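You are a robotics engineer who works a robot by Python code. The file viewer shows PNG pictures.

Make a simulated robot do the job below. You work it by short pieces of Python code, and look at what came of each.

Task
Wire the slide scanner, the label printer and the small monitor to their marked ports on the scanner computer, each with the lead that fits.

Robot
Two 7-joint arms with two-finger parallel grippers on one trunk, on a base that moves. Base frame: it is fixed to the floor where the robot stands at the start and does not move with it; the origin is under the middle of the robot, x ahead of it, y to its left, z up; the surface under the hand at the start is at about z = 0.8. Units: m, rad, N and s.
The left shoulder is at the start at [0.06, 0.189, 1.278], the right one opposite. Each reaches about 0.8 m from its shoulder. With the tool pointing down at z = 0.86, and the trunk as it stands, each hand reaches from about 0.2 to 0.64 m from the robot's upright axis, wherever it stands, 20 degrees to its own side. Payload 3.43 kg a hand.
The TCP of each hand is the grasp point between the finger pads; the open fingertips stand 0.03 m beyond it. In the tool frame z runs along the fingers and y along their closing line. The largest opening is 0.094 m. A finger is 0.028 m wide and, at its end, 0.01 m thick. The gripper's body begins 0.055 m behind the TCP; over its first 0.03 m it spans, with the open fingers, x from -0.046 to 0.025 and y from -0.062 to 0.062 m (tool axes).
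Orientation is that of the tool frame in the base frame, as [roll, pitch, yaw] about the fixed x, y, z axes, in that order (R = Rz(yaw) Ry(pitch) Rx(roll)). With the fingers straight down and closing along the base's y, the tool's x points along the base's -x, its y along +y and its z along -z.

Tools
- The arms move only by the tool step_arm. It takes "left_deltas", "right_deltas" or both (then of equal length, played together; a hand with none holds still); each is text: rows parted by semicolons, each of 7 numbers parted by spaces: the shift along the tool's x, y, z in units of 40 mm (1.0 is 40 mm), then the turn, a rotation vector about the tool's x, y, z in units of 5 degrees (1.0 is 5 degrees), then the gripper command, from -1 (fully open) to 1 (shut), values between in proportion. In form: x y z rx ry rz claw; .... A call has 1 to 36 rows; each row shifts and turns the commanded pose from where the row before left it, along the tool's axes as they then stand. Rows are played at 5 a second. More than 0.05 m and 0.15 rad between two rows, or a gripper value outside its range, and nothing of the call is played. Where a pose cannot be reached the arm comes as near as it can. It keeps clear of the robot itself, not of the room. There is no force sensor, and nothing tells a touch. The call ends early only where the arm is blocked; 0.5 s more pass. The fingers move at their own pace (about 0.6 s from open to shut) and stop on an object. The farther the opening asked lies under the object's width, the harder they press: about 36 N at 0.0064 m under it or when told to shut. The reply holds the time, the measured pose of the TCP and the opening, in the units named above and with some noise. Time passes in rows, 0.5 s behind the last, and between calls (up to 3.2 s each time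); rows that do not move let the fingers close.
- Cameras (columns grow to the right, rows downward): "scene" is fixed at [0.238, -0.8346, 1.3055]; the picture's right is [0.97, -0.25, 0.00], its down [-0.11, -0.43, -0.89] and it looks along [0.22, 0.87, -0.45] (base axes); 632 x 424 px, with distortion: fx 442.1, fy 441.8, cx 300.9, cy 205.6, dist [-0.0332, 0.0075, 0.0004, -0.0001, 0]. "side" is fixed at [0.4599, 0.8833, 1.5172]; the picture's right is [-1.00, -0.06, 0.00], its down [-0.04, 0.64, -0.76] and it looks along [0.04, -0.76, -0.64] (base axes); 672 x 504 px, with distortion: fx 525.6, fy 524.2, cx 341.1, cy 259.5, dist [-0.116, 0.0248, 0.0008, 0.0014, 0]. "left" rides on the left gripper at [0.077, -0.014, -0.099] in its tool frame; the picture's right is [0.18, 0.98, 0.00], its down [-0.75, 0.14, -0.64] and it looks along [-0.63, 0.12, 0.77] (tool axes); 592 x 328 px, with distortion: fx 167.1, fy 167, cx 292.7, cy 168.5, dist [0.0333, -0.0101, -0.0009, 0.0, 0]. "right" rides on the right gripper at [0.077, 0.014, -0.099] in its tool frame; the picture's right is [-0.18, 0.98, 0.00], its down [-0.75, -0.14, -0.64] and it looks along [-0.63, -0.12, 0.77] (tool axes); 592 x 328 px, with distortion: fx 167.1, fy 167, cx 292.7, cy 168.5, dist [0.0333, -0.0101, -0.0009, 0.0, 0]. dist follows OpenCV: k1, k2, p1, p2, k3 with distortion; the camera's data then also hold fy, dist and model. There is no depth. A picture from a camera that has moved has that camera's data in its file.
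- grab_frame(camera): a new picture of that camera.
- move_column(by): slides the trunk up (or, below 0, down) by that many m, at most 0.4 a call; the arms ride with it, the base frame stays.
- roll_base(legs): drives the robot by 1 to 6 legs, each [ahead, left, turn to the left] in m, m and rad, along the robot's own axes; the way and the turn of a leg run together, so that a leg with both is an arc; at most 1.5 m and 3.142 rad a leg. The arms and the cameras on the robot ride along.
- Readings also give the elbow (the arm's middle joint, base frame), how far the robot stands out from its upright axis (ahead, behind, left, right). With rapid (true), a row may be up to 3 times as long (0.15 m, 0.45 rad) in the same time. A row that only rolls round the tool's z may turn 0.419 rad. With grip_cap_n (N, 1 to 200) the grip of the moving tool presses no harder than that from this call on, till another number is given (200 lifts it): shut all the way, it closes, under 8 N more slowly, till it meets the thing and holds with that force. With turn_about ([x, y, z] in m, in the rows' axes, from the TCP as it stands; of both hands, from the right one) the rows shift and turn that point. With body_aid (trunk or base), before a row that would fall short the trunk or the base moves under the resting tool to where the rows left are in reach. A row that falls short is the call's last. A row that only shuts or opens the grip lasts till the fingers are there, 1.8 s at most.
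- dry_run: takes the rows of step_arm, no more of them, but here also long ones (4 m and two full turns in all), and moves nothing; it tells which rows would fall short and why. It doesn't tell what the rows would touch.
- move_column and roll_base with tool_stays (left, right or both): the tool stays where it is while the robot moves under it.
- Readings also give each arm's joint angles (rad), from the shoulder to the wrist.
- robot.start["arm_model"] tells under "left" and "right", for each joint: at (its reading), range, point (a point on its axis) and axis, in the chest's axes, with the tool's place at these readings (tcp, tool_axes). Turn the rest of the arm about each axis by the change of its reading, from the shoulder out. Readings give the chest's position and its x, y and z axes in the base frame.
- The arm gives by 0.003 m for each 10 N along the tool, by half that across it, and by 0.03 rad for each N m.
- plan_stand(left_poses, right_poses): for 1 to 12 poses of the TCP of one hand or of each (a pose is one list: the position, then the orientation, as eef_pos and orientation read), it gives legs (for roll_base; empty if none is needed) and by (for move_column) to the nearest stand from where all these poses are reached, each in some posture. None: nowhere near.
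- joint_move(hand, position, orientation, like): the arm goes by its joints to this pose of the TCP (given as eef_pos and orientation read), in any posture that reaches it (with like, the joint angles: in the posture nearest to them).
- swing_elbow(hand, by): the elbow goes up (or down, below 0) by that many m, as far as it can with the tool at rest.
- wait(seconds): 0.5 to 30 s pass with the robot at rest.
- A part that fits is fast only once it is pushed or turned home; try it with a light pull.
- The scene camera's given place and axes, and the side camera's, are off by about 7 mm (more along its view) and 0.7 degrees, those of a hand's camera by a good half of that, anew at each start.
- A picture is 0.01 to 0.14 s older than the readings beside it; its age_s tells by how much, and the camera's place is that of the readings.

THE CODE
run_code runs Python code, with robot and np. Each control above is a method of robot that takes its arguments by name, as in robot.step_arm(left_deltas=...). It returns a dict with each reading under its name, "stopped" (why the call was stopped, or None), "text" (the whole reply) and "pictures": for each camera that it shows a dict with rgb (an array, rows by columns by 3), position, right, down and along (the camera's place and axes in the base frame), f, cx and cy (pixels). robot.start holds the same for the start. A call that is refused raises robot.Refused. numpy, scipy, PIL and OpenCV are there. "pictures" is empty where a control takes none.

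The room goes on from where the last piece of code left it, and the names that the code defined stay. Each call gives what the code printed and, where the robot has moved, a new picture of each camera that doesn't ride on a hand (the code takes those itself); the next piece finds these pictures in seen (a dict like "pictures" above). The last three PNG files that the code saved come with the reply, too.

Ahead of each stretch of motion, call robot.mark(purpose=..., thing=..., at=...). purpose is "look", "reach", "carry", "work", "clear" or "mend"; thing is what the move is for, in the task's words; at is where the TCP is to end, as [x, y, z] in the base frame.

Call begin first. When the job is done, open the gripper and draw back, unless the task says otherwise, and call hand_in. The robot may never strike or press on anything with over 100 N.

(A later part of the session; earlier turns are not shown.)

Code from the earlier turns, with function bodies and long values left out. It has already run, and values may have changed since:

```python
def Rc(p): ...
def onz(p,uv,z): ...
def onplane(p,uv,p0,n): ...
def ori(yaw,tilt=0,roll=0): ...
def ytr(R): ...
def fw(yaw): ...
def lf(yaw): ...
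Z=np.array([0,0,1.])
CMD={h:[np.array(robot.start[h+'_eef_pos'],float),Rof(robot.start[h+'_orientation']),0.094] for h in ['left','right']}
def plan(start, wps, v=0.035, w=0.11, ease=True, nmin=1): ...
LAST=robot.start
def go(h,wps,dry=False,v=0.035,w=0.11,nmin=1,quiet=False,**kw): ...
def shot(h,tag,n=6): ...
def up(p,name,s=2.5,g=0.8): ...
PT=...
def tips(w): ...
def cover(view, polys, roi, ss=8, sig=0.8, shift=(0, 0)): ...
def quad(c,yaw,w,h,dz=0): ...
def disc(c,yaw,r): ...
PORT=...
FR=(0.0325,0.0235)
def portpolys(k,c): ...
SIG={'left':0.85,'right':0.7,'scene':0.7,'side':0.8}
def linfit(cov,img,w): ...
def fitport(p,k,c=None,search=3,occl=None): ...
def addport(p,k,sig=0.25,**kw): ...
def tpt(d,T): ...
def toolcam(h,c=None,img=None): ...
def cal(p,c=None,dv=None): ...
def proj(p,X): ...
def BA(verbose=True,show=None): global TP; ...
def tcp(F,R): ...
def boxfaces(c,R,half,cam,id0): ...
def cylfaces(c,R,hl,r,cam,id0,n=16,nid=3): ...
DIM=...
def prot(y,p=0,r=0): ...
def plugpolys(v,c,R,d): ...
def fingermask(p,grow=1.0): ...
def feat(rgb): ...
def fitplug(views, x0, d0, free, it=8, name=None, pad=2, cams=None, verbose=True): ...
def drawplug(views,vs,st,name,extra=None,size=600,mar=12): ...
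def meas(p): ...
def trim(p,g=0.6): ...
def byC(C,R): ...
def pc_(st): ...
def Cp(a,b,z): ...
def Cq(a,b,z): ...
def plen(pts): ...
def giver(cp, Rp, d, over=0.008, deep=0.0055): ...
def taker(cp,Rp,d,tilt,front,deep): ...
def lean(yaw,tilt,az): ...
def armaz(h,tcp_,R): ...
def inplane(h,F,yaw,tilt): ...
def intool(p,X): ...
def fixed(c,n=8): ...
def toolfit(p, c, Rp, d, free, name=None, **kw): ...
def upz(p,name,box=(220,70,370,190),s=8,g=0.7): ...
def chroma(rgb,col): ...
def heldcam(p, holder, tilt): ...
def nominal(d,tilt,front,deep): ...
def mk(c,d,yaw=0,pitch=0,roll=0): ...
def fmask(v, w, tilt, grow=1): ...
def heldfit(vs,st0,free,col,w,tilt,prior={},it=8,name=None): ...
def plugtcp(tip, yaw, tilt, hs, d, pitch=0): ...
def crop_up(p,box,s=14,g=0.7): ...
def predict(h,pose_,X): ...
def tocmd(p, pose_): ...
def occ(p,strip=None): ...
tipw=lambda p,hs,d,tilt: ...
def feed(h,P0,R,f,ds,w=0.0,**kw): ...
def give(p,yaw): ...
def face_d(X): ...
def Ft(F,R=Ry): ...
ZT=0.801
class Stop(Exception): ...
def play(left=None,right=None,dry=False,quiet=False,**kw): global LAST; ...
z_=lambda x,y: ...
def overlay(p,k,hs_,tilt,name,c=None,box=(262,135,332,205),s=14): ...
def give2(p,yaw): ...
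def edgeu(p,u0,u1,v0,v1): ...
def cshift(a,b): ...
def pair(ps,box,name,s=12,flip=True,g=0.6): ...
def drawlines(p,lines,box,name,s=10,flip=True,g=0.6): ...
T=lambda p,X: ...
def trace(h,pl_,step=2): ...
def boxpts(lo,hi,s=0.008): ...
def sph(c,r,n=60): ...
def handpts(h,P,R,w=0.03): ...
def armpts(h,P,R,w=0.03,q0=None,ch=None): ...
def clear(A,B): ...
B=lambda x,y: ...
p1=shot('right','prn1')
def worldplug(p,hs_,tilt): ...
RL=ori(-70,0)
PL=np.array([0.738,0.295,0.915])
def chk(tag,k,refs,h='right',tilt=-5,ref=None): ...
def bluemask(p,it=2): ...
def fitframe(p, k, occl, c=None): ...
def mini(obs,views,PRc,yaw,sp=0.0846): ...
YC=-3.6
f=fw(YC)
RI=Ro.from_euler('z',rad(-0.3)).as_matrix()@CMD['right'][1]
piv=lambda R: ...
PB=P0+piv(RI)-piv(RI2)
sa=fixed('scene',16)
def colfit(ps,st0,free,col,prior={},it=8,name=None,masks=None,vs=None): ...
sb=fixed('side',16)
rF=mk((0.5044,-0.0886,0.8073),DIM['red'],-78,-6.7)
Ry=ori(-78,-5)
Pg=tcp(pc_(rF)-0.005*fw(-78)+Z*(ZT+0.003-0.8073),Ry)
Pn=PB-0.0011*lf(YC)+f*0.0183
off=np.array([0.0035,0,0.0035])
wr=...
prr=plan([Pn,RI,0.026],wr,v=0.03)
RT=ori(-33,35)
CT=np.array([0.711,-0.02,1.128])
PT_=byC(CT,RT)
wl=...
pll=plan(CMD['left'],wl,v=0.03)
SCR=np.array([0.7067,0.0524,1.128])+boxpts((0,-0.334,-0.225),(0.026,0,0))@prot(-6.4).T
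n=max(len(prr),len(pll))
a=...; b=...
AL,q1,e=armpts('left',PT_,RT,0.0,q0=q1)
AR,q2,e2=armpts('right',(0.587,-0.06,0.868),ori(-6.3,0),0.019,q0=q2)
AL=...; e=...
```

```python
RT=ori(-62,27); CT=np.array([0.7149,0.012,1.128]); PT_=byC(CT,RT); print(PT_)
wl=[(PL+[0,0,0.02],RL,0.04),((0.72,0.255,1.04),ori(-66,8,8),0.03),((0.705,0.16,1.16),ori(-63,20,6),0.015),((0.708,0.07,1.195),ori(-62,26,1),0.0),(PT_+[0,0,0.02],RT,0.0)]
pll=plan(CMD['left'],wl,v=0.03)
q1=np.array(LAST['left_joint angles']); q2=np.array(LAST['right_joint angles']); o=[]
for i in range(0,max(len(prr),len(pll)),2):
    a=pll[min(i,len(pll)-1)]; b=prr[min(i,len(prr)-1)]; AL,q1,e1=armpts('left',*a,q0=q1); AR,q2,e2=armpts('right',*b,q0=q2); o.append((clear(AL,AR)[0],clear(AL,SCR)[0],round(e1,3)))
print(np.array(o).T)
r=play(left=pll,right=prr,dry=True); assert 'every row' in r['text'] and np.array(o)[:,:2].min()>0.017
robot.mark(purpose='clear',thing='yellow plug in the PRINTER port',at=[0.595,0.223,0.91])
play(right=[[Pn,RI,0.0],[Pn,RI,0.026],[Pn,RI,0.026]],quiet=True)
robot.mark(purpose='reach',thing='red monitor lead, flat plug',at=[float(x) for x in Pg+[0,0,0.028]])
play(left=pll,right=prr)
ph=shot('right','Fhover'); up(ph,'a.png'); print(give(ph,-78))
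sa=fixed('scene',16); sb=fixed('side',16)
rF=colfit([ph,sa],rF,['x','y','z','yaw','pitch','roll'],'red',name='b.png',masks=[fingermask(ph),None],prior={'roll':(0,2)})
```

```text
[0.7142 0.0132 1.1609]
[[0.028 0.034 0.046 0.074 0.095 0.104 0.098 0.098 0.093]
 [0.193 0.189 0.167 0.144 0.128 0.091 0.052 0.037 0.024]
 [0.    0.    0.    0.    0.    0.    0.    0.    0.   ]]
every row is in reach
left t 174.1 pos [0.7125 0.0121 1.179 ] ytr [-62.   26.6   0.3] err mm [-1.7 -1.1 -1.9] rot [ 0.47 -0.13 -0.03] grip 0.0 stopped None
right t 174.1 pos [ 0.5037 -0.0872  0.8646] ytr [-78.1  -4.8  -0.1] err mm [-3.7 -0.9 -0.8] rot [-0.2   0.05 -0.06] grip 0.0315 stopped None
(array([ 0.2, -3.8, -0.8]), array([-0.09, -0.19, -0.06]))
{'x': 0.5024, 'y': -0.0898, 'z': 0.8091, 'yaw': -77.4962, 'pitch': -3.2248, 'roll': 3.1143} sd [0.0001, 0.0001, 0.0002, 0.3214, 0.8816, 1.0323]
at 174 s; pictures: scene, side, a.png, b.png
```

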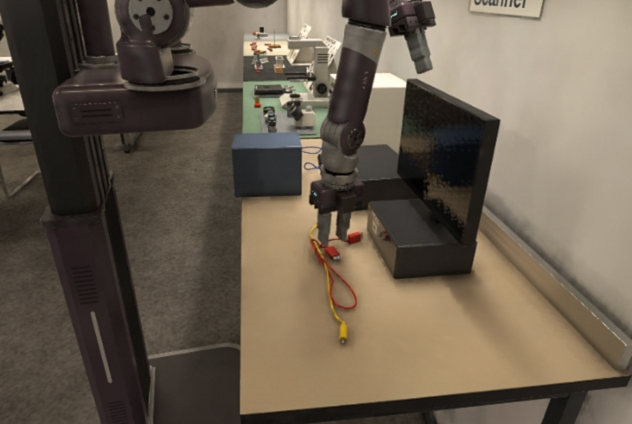

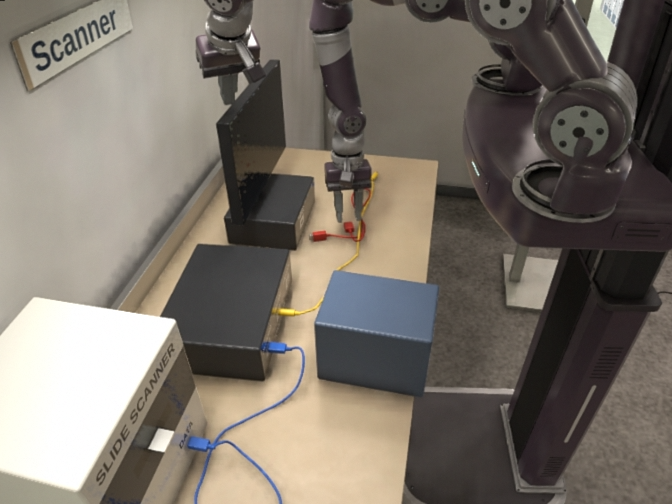

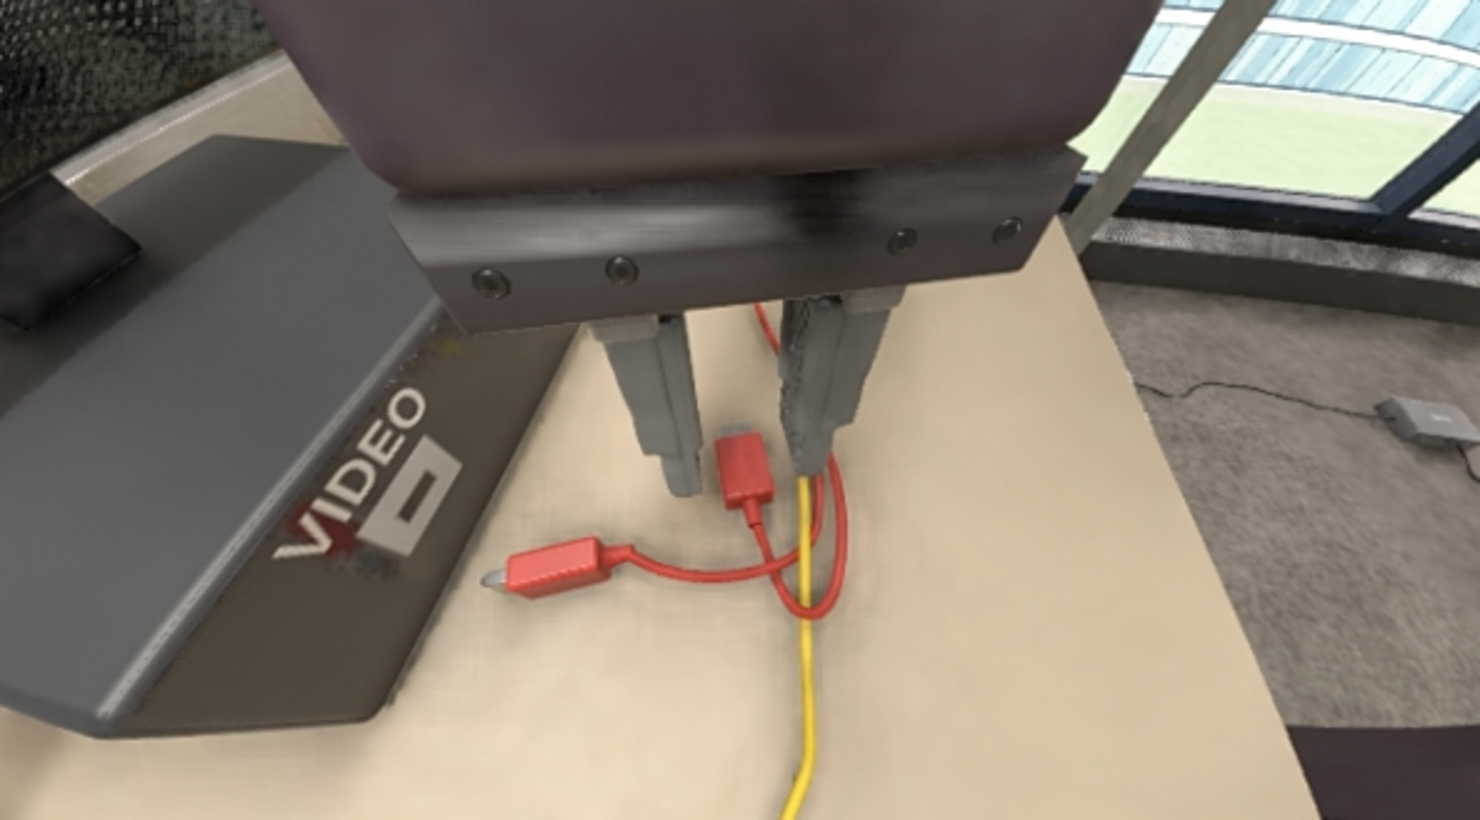

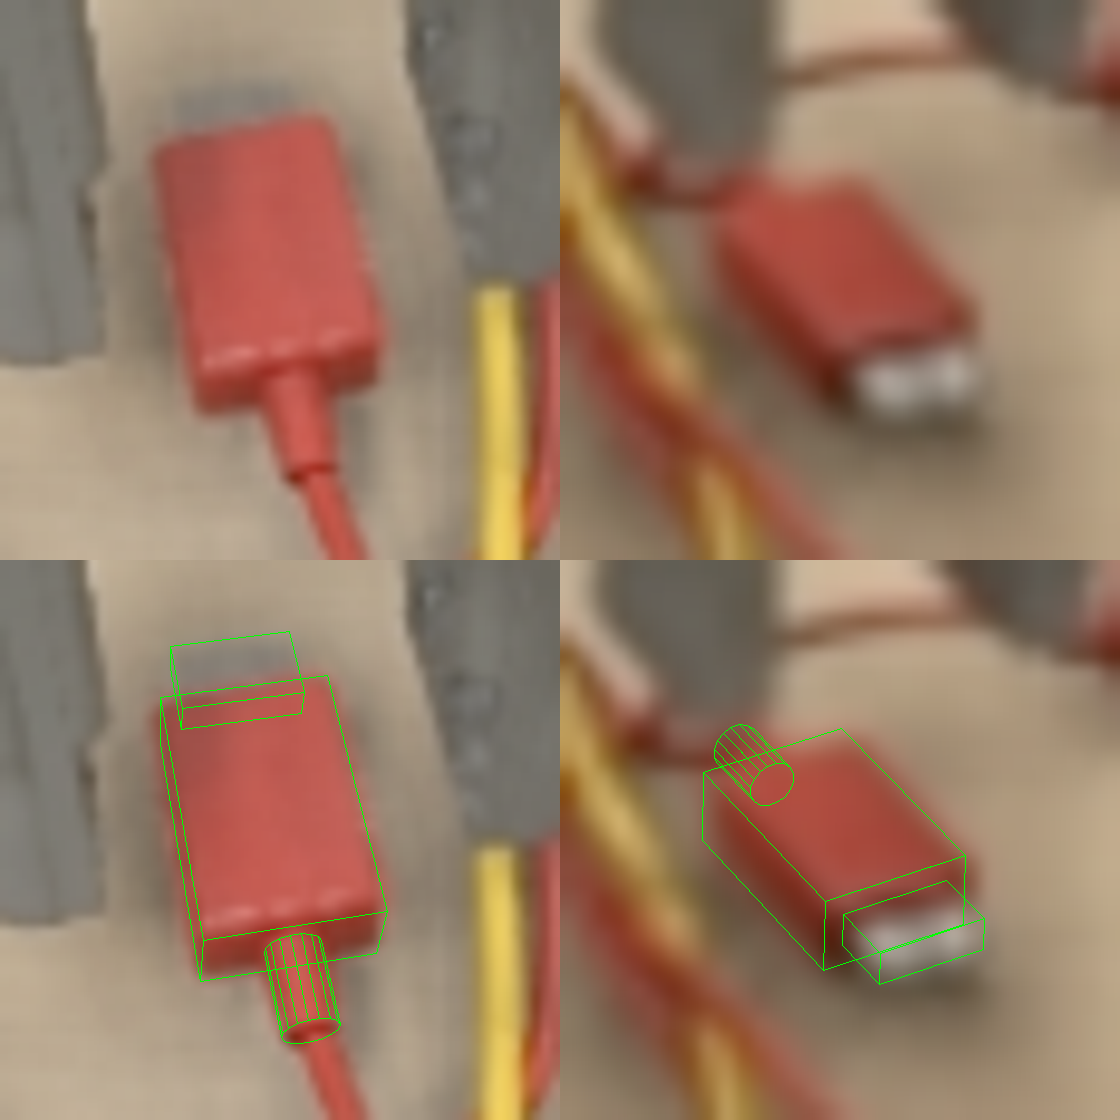

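```python
pair([ph],(235,65,325,165),'a.png',s=11,g=0.8)
r1=fitplug([ph,sa,sb],[0.5028,-0.0895,0.8085,-77.5,-7,0],DIM['red'],['x','y','z','yaw','pitch'],name='b.png',pad=1)
r=fitport(ph,'VIDEO'); print(r,onz(cal(ph),r[0],0.8404),PT['VIDEO'])
```

```text
{'x': 0.5026, 'y': -0.0905, 'z': 0.8085, 'yaw': -77.6879, 'pitch': -6.1747, 'roll': 0.0} rms 7.2
(array([424.603 , 129.1424]), array([-1.964 ,  1.3457]), np.float64(0.07829698436547725)) [ 0.6058 -0.0636  0.8404] [ 0.6067 -0.0625  0.8405]
at 174 s; pictures: a.png, b.png
```

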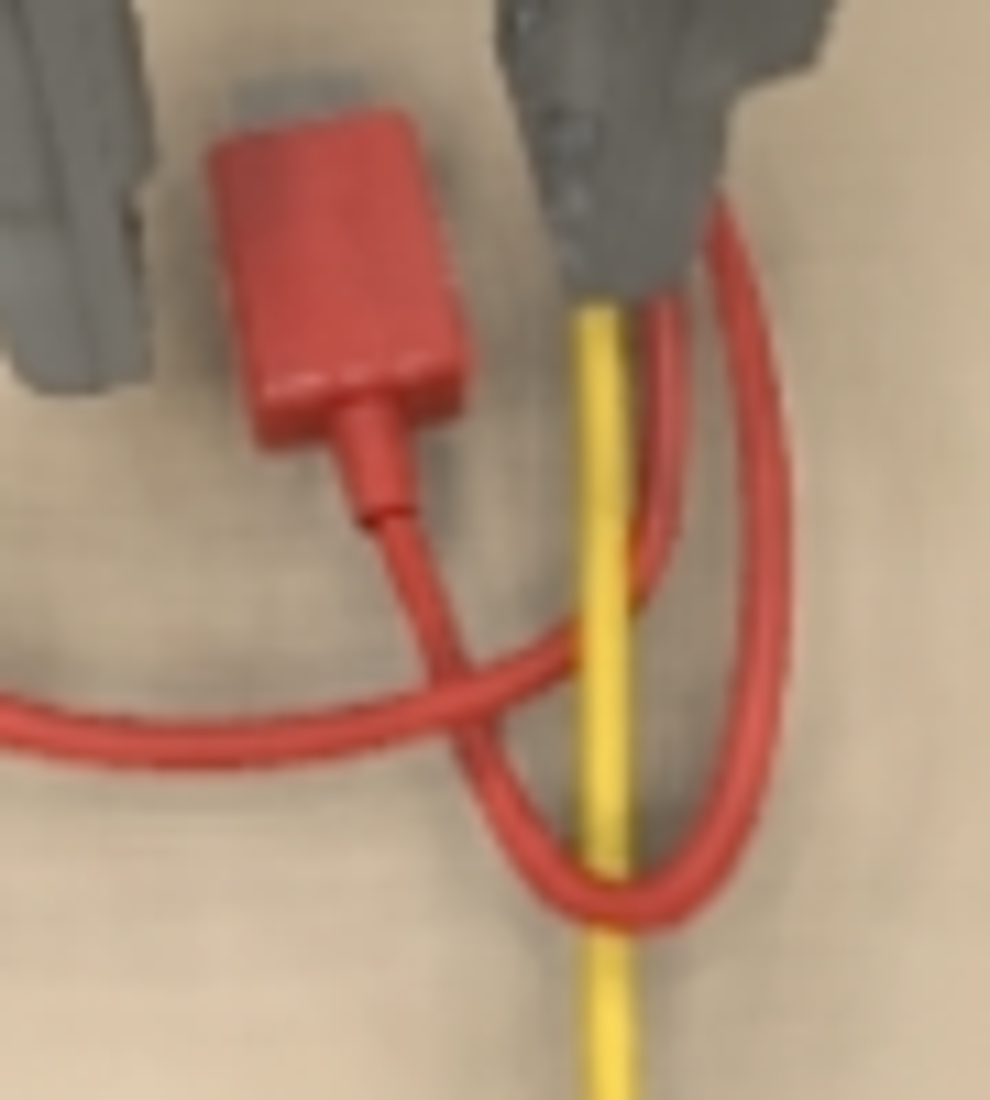

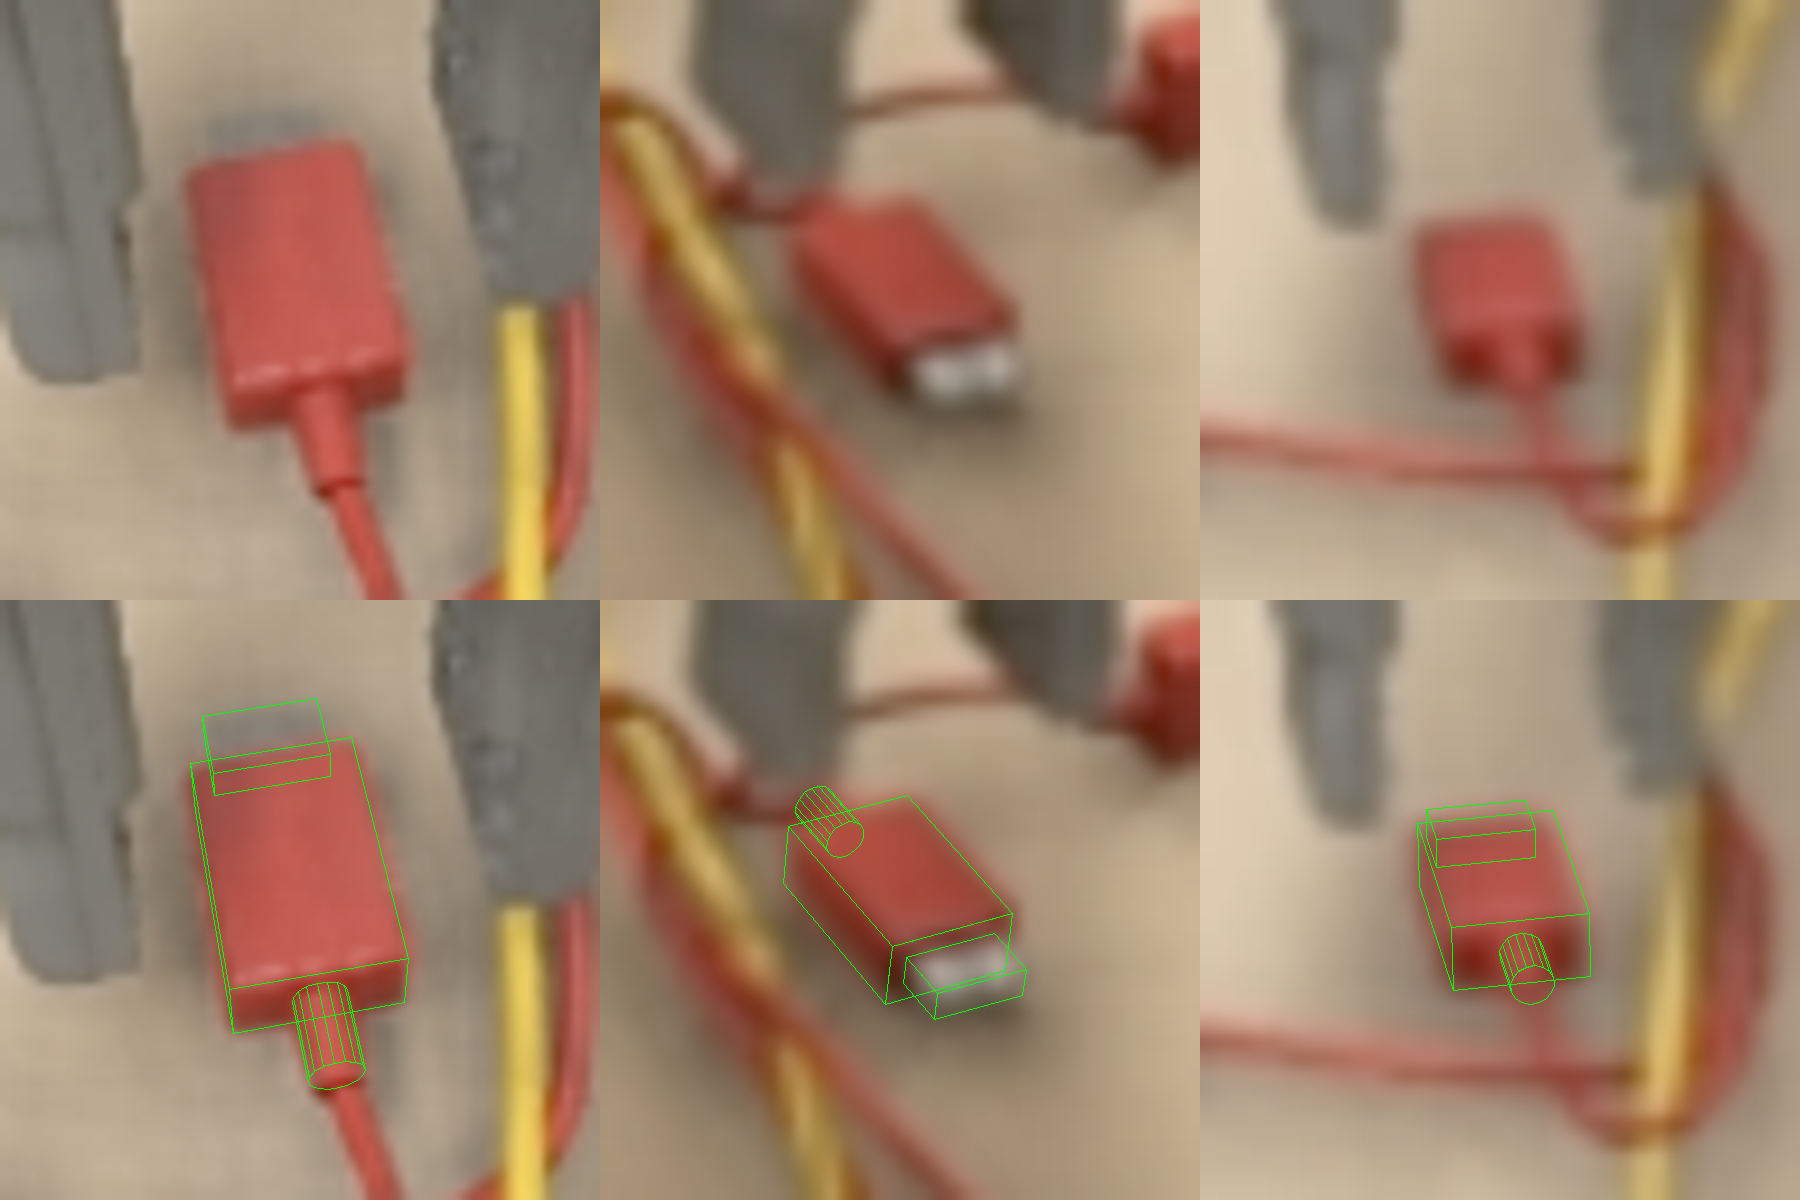

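```python
DIM['red'].update(l=0.0075,rl=0.010)
rF=mk((0.5026,-0.0903,0.808),DIM['red'],-77.7,-6.2); YW=-77.7
Ry=ori(YW,-5); Pg=tcp(pc_(rF)-0.005*fw(YW)-0.001*Z,Ry); Pc,Rc_=tocmd(ph,(Pg,Ry)); Pc=Pc+[0,0,0.0004]; print(Pg,Pc)
robot.mark(purpose='reach',thing='red monitor lead, flat plug',at=[float(x) for x in Pg])
go('right',[(Pc+[0,0,0.012],Rc_,0.026),(Pc,Rc_,0.026)],v=0.011)
ph2=shot('right','Fpre'); print(give(ph2,YW)); pair([ph2],(245,100,345,195),'a.png',s=11,g=0.8)
r2=fitplug([ph2],[*pc_(rF),YW,-6.2,0],DIM['red'],['x','y','yaw'],name='b.png',pad=1)
print(ori(0,-5)@intool(ph2,pc_(r2)))
```

```text
[ 0.5021 -0.088   0.8369] [ 0.5058 -0.0869  0.8381]
right t 175.9 pos [ 0.5012 -0.0888  0.837 ] ytr [-78.1  -4.9  -0.2] err mm [-4.6 -1.9 -1.1] rot [-0.32  0.24 -0.42] grip 0.0266 stopped None
(array([ 0.6, -4.3, -1.4]), array([-0.3 , -0.26, -0.42]))
{'x': 0.502, 'y': -0.0904, 'z': 0.808, 'yaw': -79.9961, 'pitch': -6.2, 'roll': 0.0} rms 11.85
[ 0.0019 -0.     -0.0287]
at 176 s; pictures: scene, side, a.png, b.png
```

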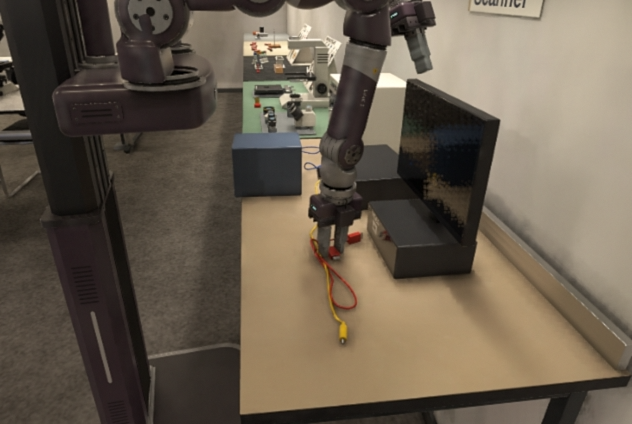

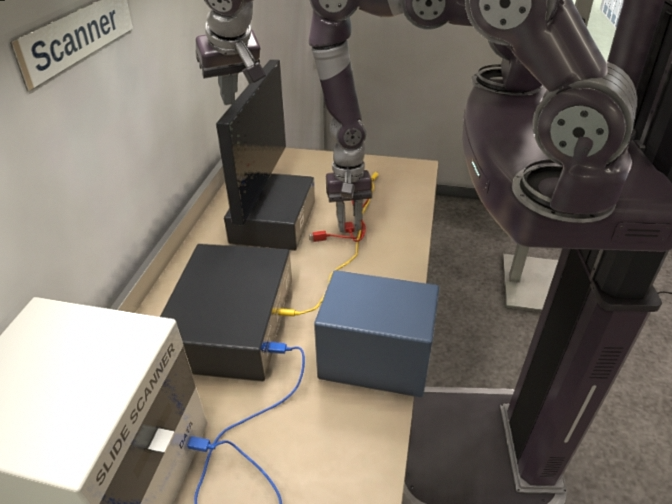

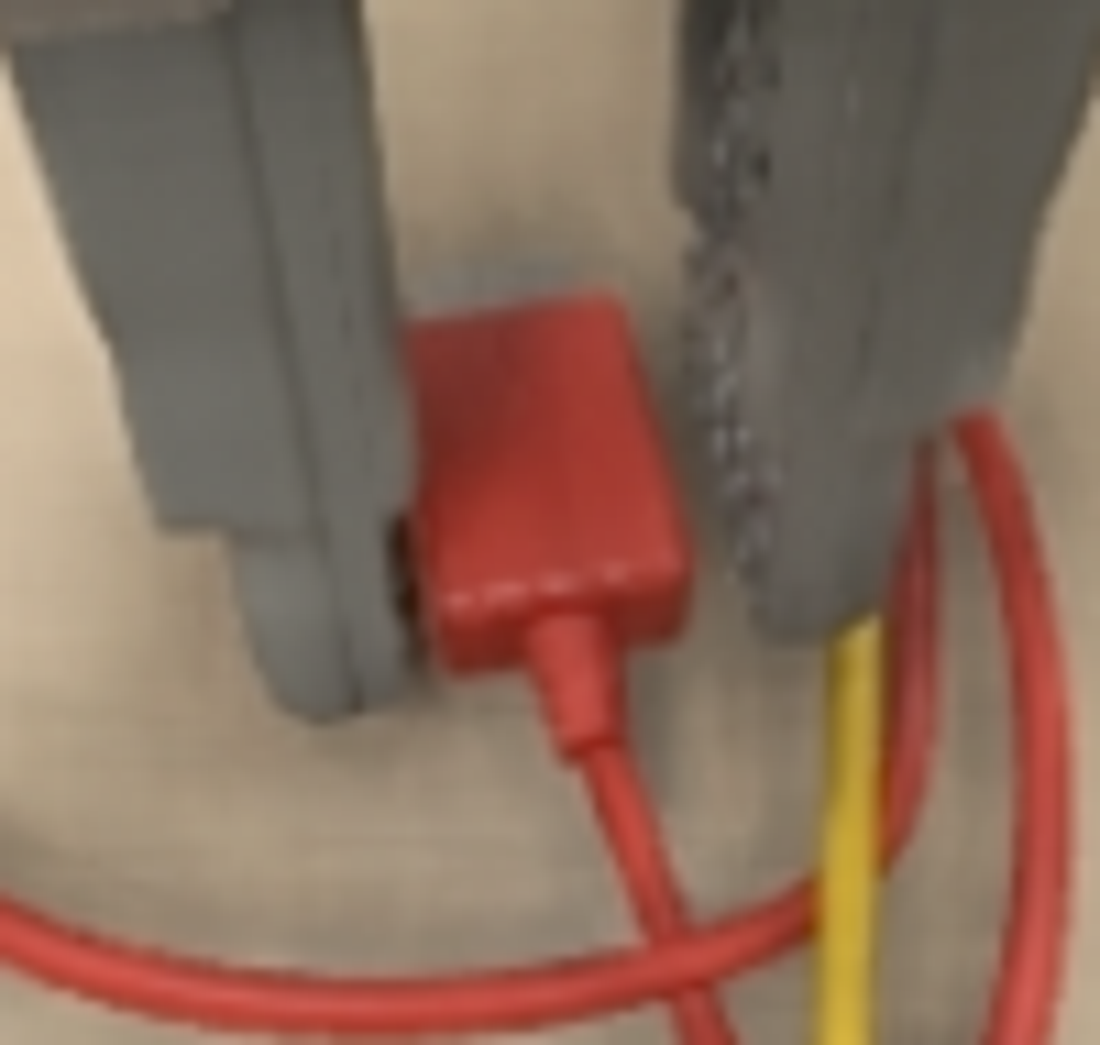

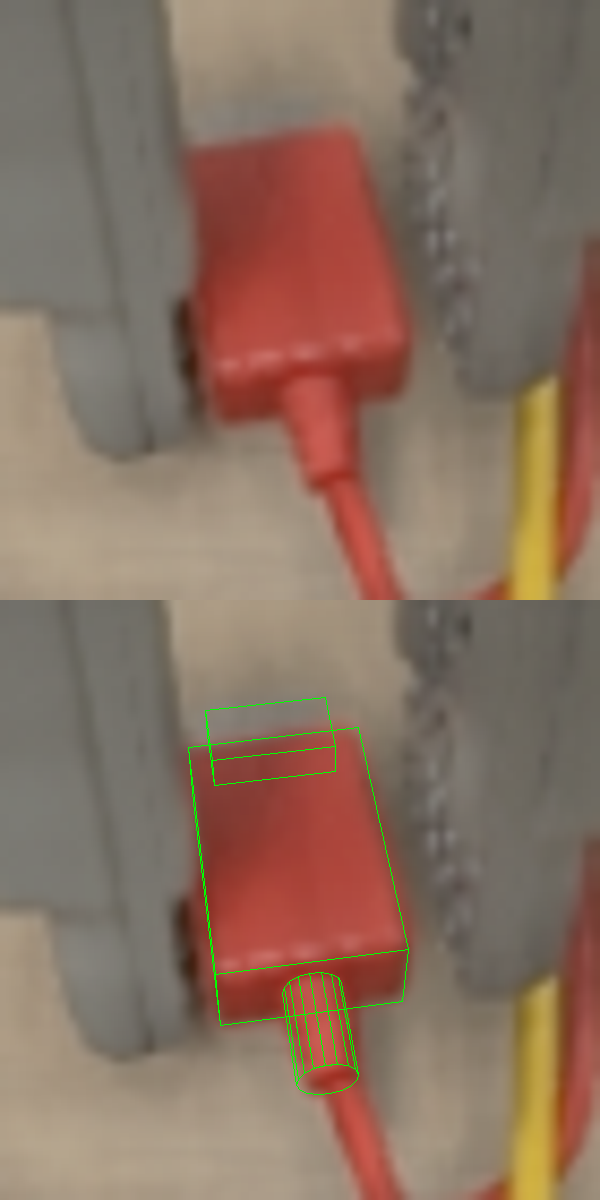

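```python
play(right=[[Pc,Rc_,0.0]])
pg=shot('right','Fgrip'); print(pg['grip'])
hs=mk((0.002,0,-0.0287),DIM['red'],0,-6.2); vv=heldcam(pg,pg,-5)
YV=-6.3; PORT['VIDEO']['yaw']=YV; f=fw(YV)
Pd,Rd=plugtcp(PT['VIDEO']-0.015*f,YV,-5,hs,hs); print(Pd,ytr(Rd)); offR=np.array([0.004,0.0005,0.002])
wps=[(Pc+[0.001,0.001,0.018],Rc_,0.0),((0.53,-0.072,0.876),ori(-45,-2),0.0),(Pd+offR,Rd,0.0)]
prr=plan(CMD['right'],wps,v=0.02,w=0.1); trace('right',prr,3); r=play(right=prr,dry=True); assert 'every row' in r['text'] and pg['grip']>0.017
robot.mark(purpose='carry',thing='red plug to the VIDEO port',at=[float(x) for x in Pd])
play(right=prr)
p1=shot('right','vid1'); up(p1,'a.png'); overlay(p1,'VIDEO',hs,-5,'b.png')
sa=fixed('scene',16); sb=fixed('side',16)
drawplug([sa,sb],[cal(sa),cal(sb)],worldplug(p1,hs,-5),'c.png',mar=14,extra=portpolys('VIDEO',PT['VIDEO']))
```

```text
right t 176.5 pos [ 0.5013 -0.0874  0.8369] ytr [-78.1  -4.9  -0.2] err mm [-4.5 -0.5 -1.2] rot [-0.32  0.24 -0.42] grip 0.0203 stopped None
0.0203
[ 0.5648 -0.0578  0.8688] [-6.3  1.2 -0. ]
0 [ 0.506 -0.087  0.846] [ 0.12  1.31 -0.01  2.02 -0.53 -0.17  1.76] 0.0 elbow [ 0.52 -0.11  1.32]
3 [ 0.513 -0.082  0.868] [ 0.08  1.23 -0.01  2.05 -0.55 -0.12  1.62] 0.0 elbow [ 0.52 -0.1   1.35]
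6 [ 0.526 -0.074  0.876] [ 0.04  1.19  0.02  2.01 -0.58 -0.06  1.42] 0.0 elbow [ 0.52 -0.08  1.35]
9 [ 0.54  -0.068  0.876] [ 0.    1.16  0.09  1.92 -0.65 -0.02  1.24] 0.0 elbow [ 0.52 -0.07  1.35]
12 [ 0.556 -0.061  0.874] [-0.02  1.22 -0.01  1.93 -0.79 -0.    1.12] 0.0 elbow [ 0.52 -0.06  1.35]
15 [ 0.569 -0.057  0.871] [-0.04  1.34 -0.21  1.99 -0.41  0.01  0.56] 0.0005 elbow [ 0.52 -0.06  1.35]
every row is in reach
right t 180.4 pos [ 0.5657 -0.057   0.8686] ytr [-6.5  1.  -0. ] err mm [-3.1  0.3 -2.2] rot [-0.01  0.23 -0.21] grip 0.0204 stopped None
at 180 s; pictures: scene, side, a.png, b.png, c.png
```

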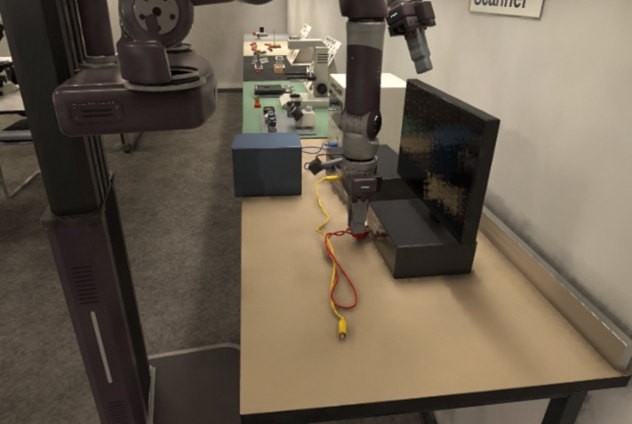

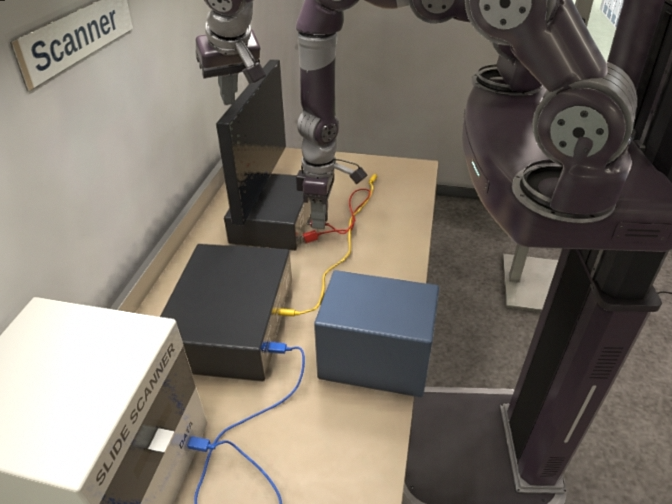

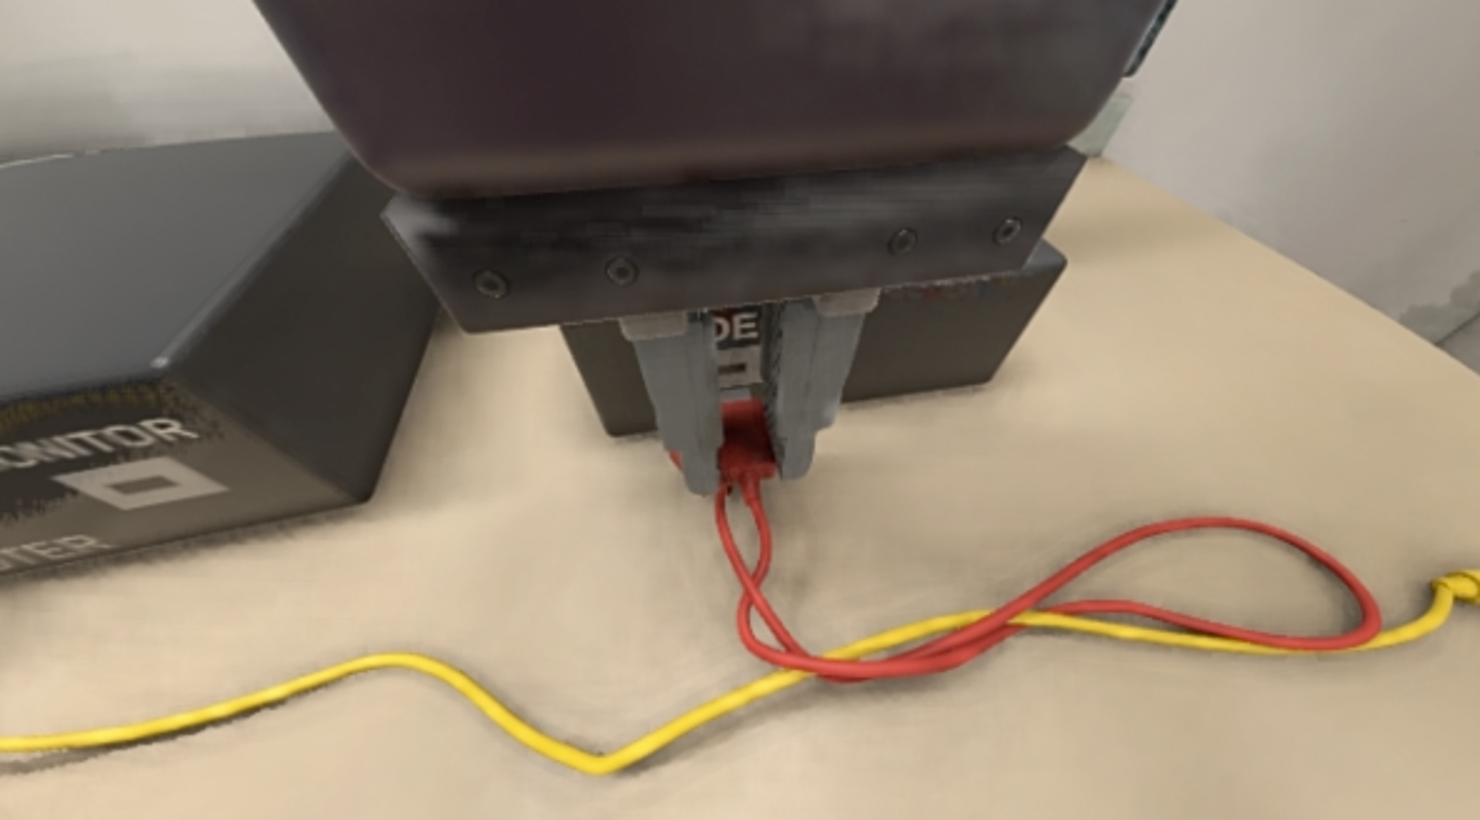

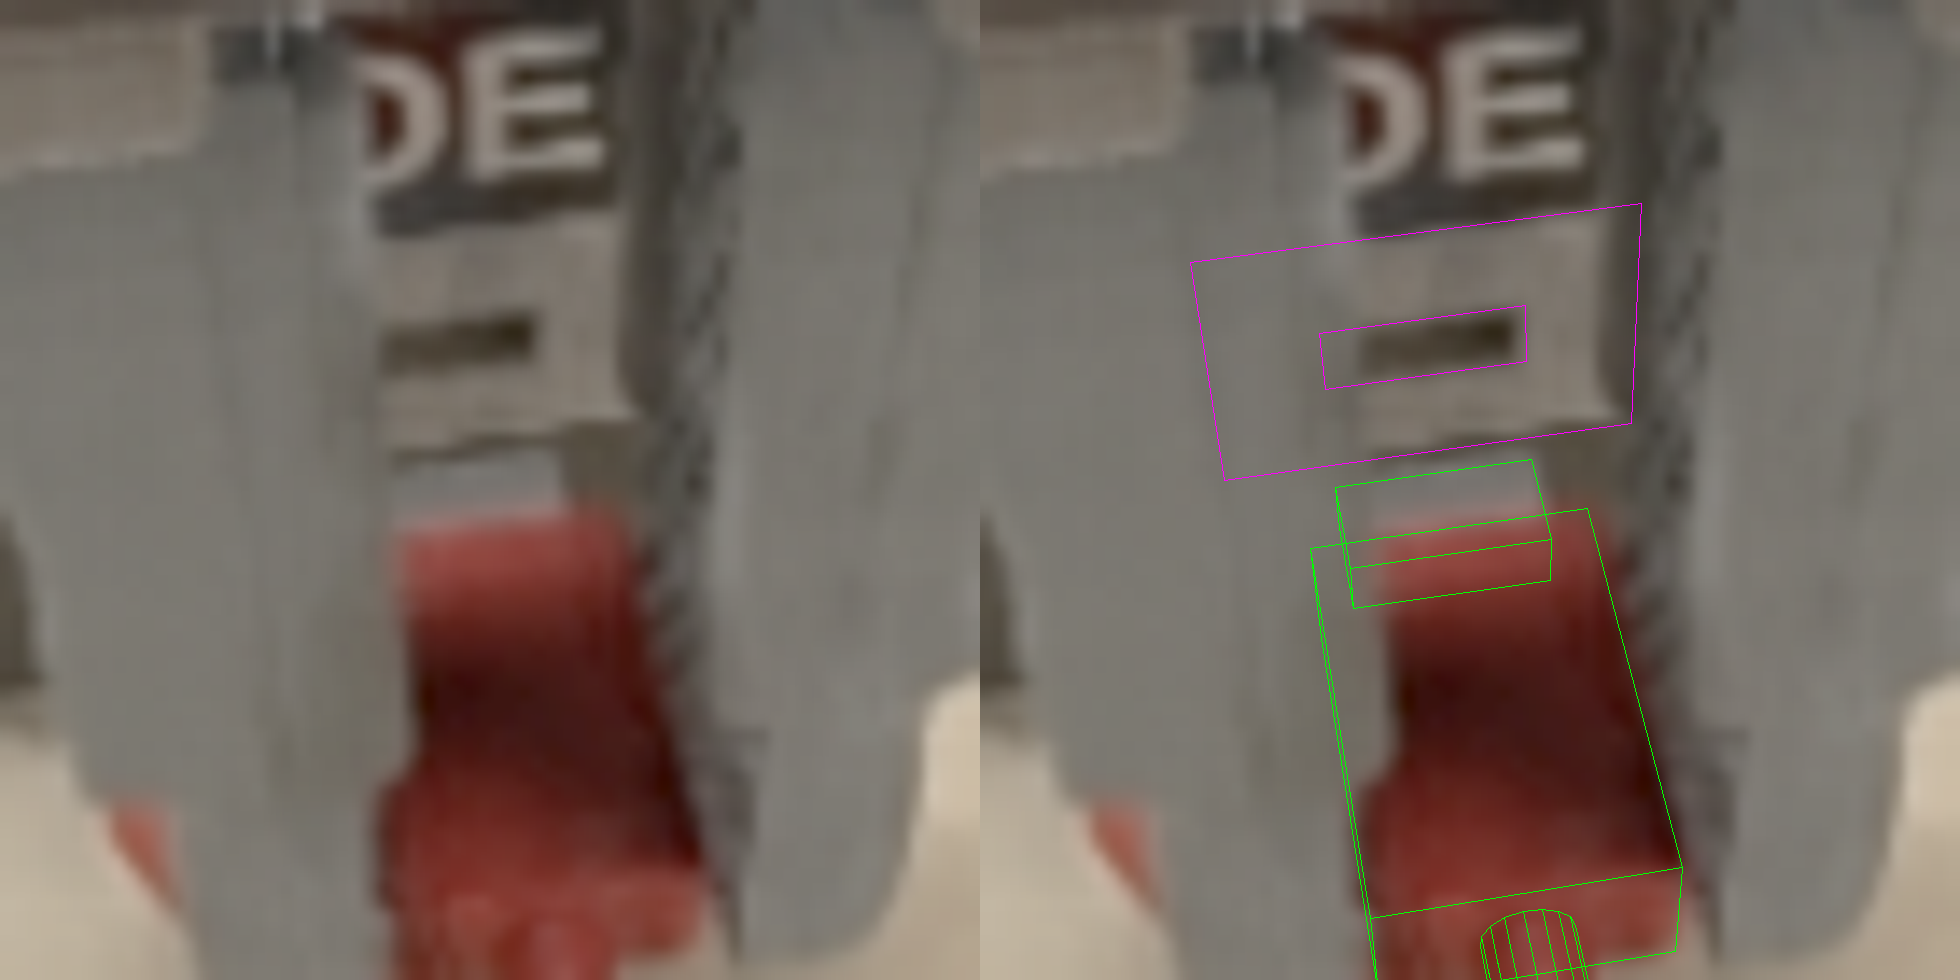

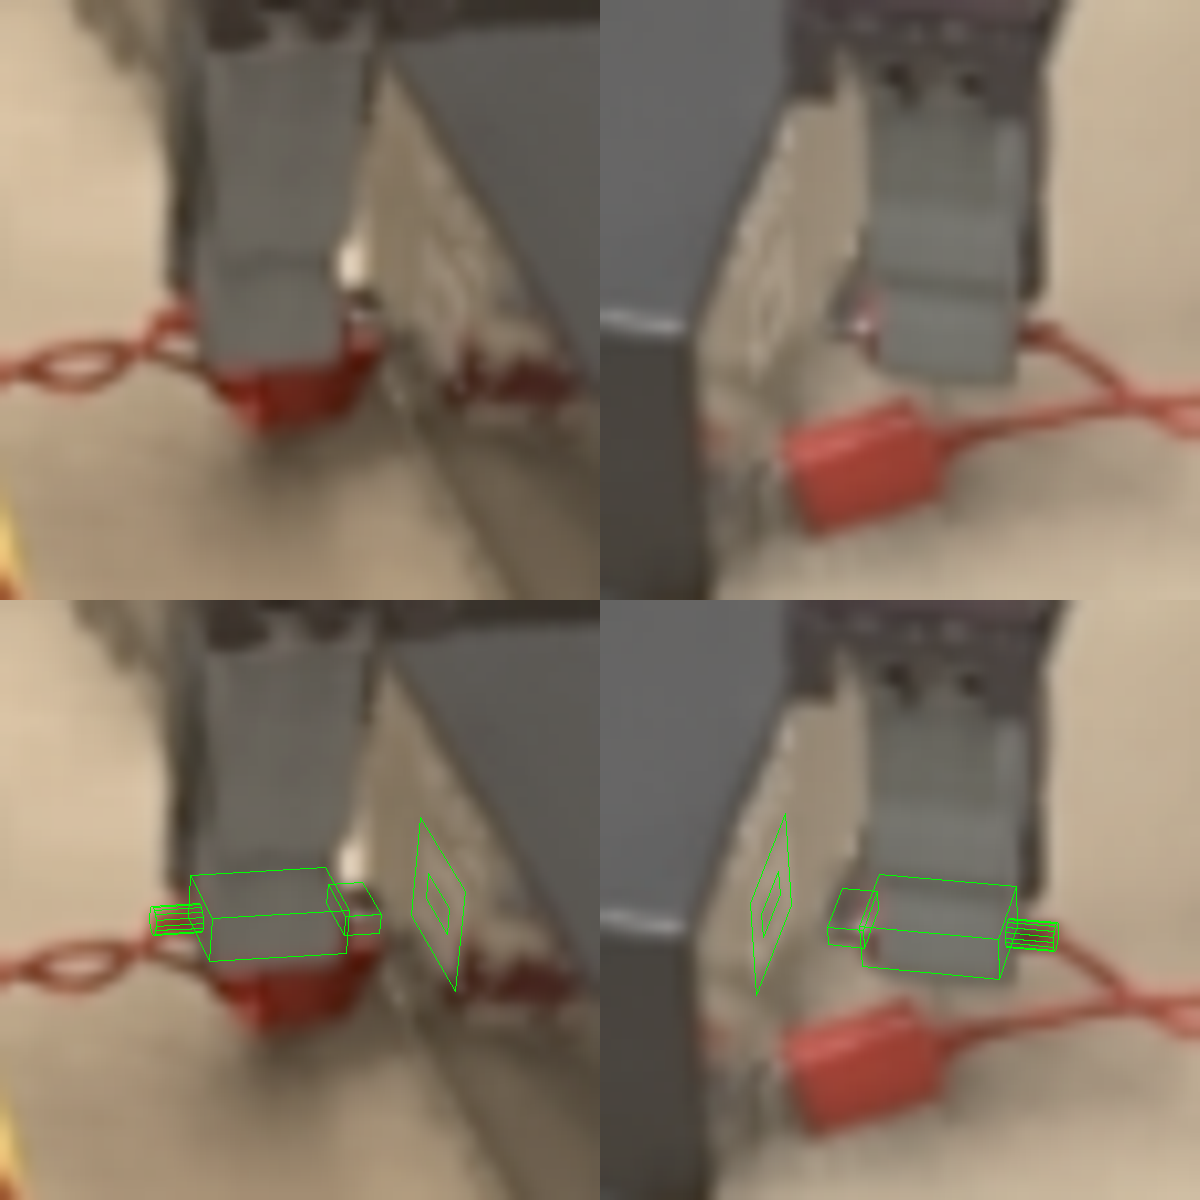

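```python
print(LAST['right_joint angles'],LAST['right_elbow'])
DIM['red'].update(W=0.0205); hs['W']=0.0205
vv=heldcam(p1,p1,-5); h2=heldfit([vv],hs,['x','y','pitch'],'red',0.0204,-5,prior={'pitch':(-6.2,1.0)},name='b.png')
t=tipw(p1,hs,hs,-5); print('tip rel',((t-PT['VIDEO'])@np.array([f,lf(YV),Z]).T*1000).round(1))
v=cal(p1); B=lambda x,y:(332-x/14-.5,205-y/14-.5); M=np.array([f,lf(YV),Z])
print('slot right',(M@(onplane(v,B(534,336),PT['VIDEO'],f)-PT['VIDEO'])*1000).round(1),'shell right',(M@(onz(v,B(557,456),t[2]+0.00225)-PT['VIDEO'])*1000).round(1))
# slot width from the unhidden MONITOR port
r=fitport(p1,'MO2',c=np.array([0.612,0.1357,0.8404])); print(r,onz(v,r[0],0.8404))
def slotsize(p,k,c):
    v=cal(p); y=PORT[k]['yaw']; uv=proj(v,quad(c,y,*FR)); roi=(int(uv[:,0].min())-3,int(uv[:,1].min())-3,int(uv[:,0].max())+4,int(uv[:,1].max())+4); img=p['rgb'][roi[1]:roi[3],roi[0]:roi[2]].astype(float)
    w=cover(v,[(1,quad(c,y,FR[0]-0.005,FR[1]-0.005))],roi,sig=0.4)[1]
    g=lambda x: linfit(cover(v,[(2,quad(c+x[2]*lf(y)+x[3]*Z,y,x[0],x[1]))],roi,ss=12,sig=SIG[p['hand']]),img,w)[0].ravel()
    x=np.array([0.015,0.0055,0,0])
    for i in range(8): J=np.stack([(g(x+d)-g(x-d))/2 for d in np.eye(4)*0.0003],1); x=x-0.0003*np.clip(np.linalg.lstsq(J,g(x),rcond=None)[0],-2,2)
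    return x*1000
print(slotsize(p1,'MO2',onz(v,r[0],0.8404)),slotsize(ph,'VIDEO',np.array([0.6058,-0.0636,0.8404])))
pL=shot('left','scrhover'); up(pL,'a.png')
o=np.array([0.7067,0.0524,1.128]); Rm=prot(-6.4); top=[o+Rm@np.array(x) for x in((0,0,0),(0.025,0,0),(0.025,-0.33,0),(0,-0.33,0),(0,0,0))]
drawlines(pL,[(top,(255,0,255)),([CT,CT+[0,0,0.02]],(0,255,0))],(200,60,400,200),'c.png',s=7)
```

```text
[-0.037, 1.218, 0.033, 1.868, -0.698, 0.005, 0.85] [0.5211, -0.0602, 1.3462]
{'x': 0.0028, 'y': 0.0004, 'z': -0.0287, 'yaw': 0.0, 'pitch': -6.2574} sd [0.0002, 0.0002, 0.8251]
tip rel [-14.    1.2  -0.7]
slot right [ 0.  -6.8 -0. ] shell right [-13.6  -6.    1.6]
(array([533.3159, 133.454 ]), array([ 1.7345, -0.1749]), np.float64(0.11623583696398045)) [0.6122 0.137  0.8404]
[16.1377  6.2714  0.7413  0.1324] [15.4829  5.8692 -0.0331 -0.3009]
at 180 s; pictures: b.png, a.png, c.png
```

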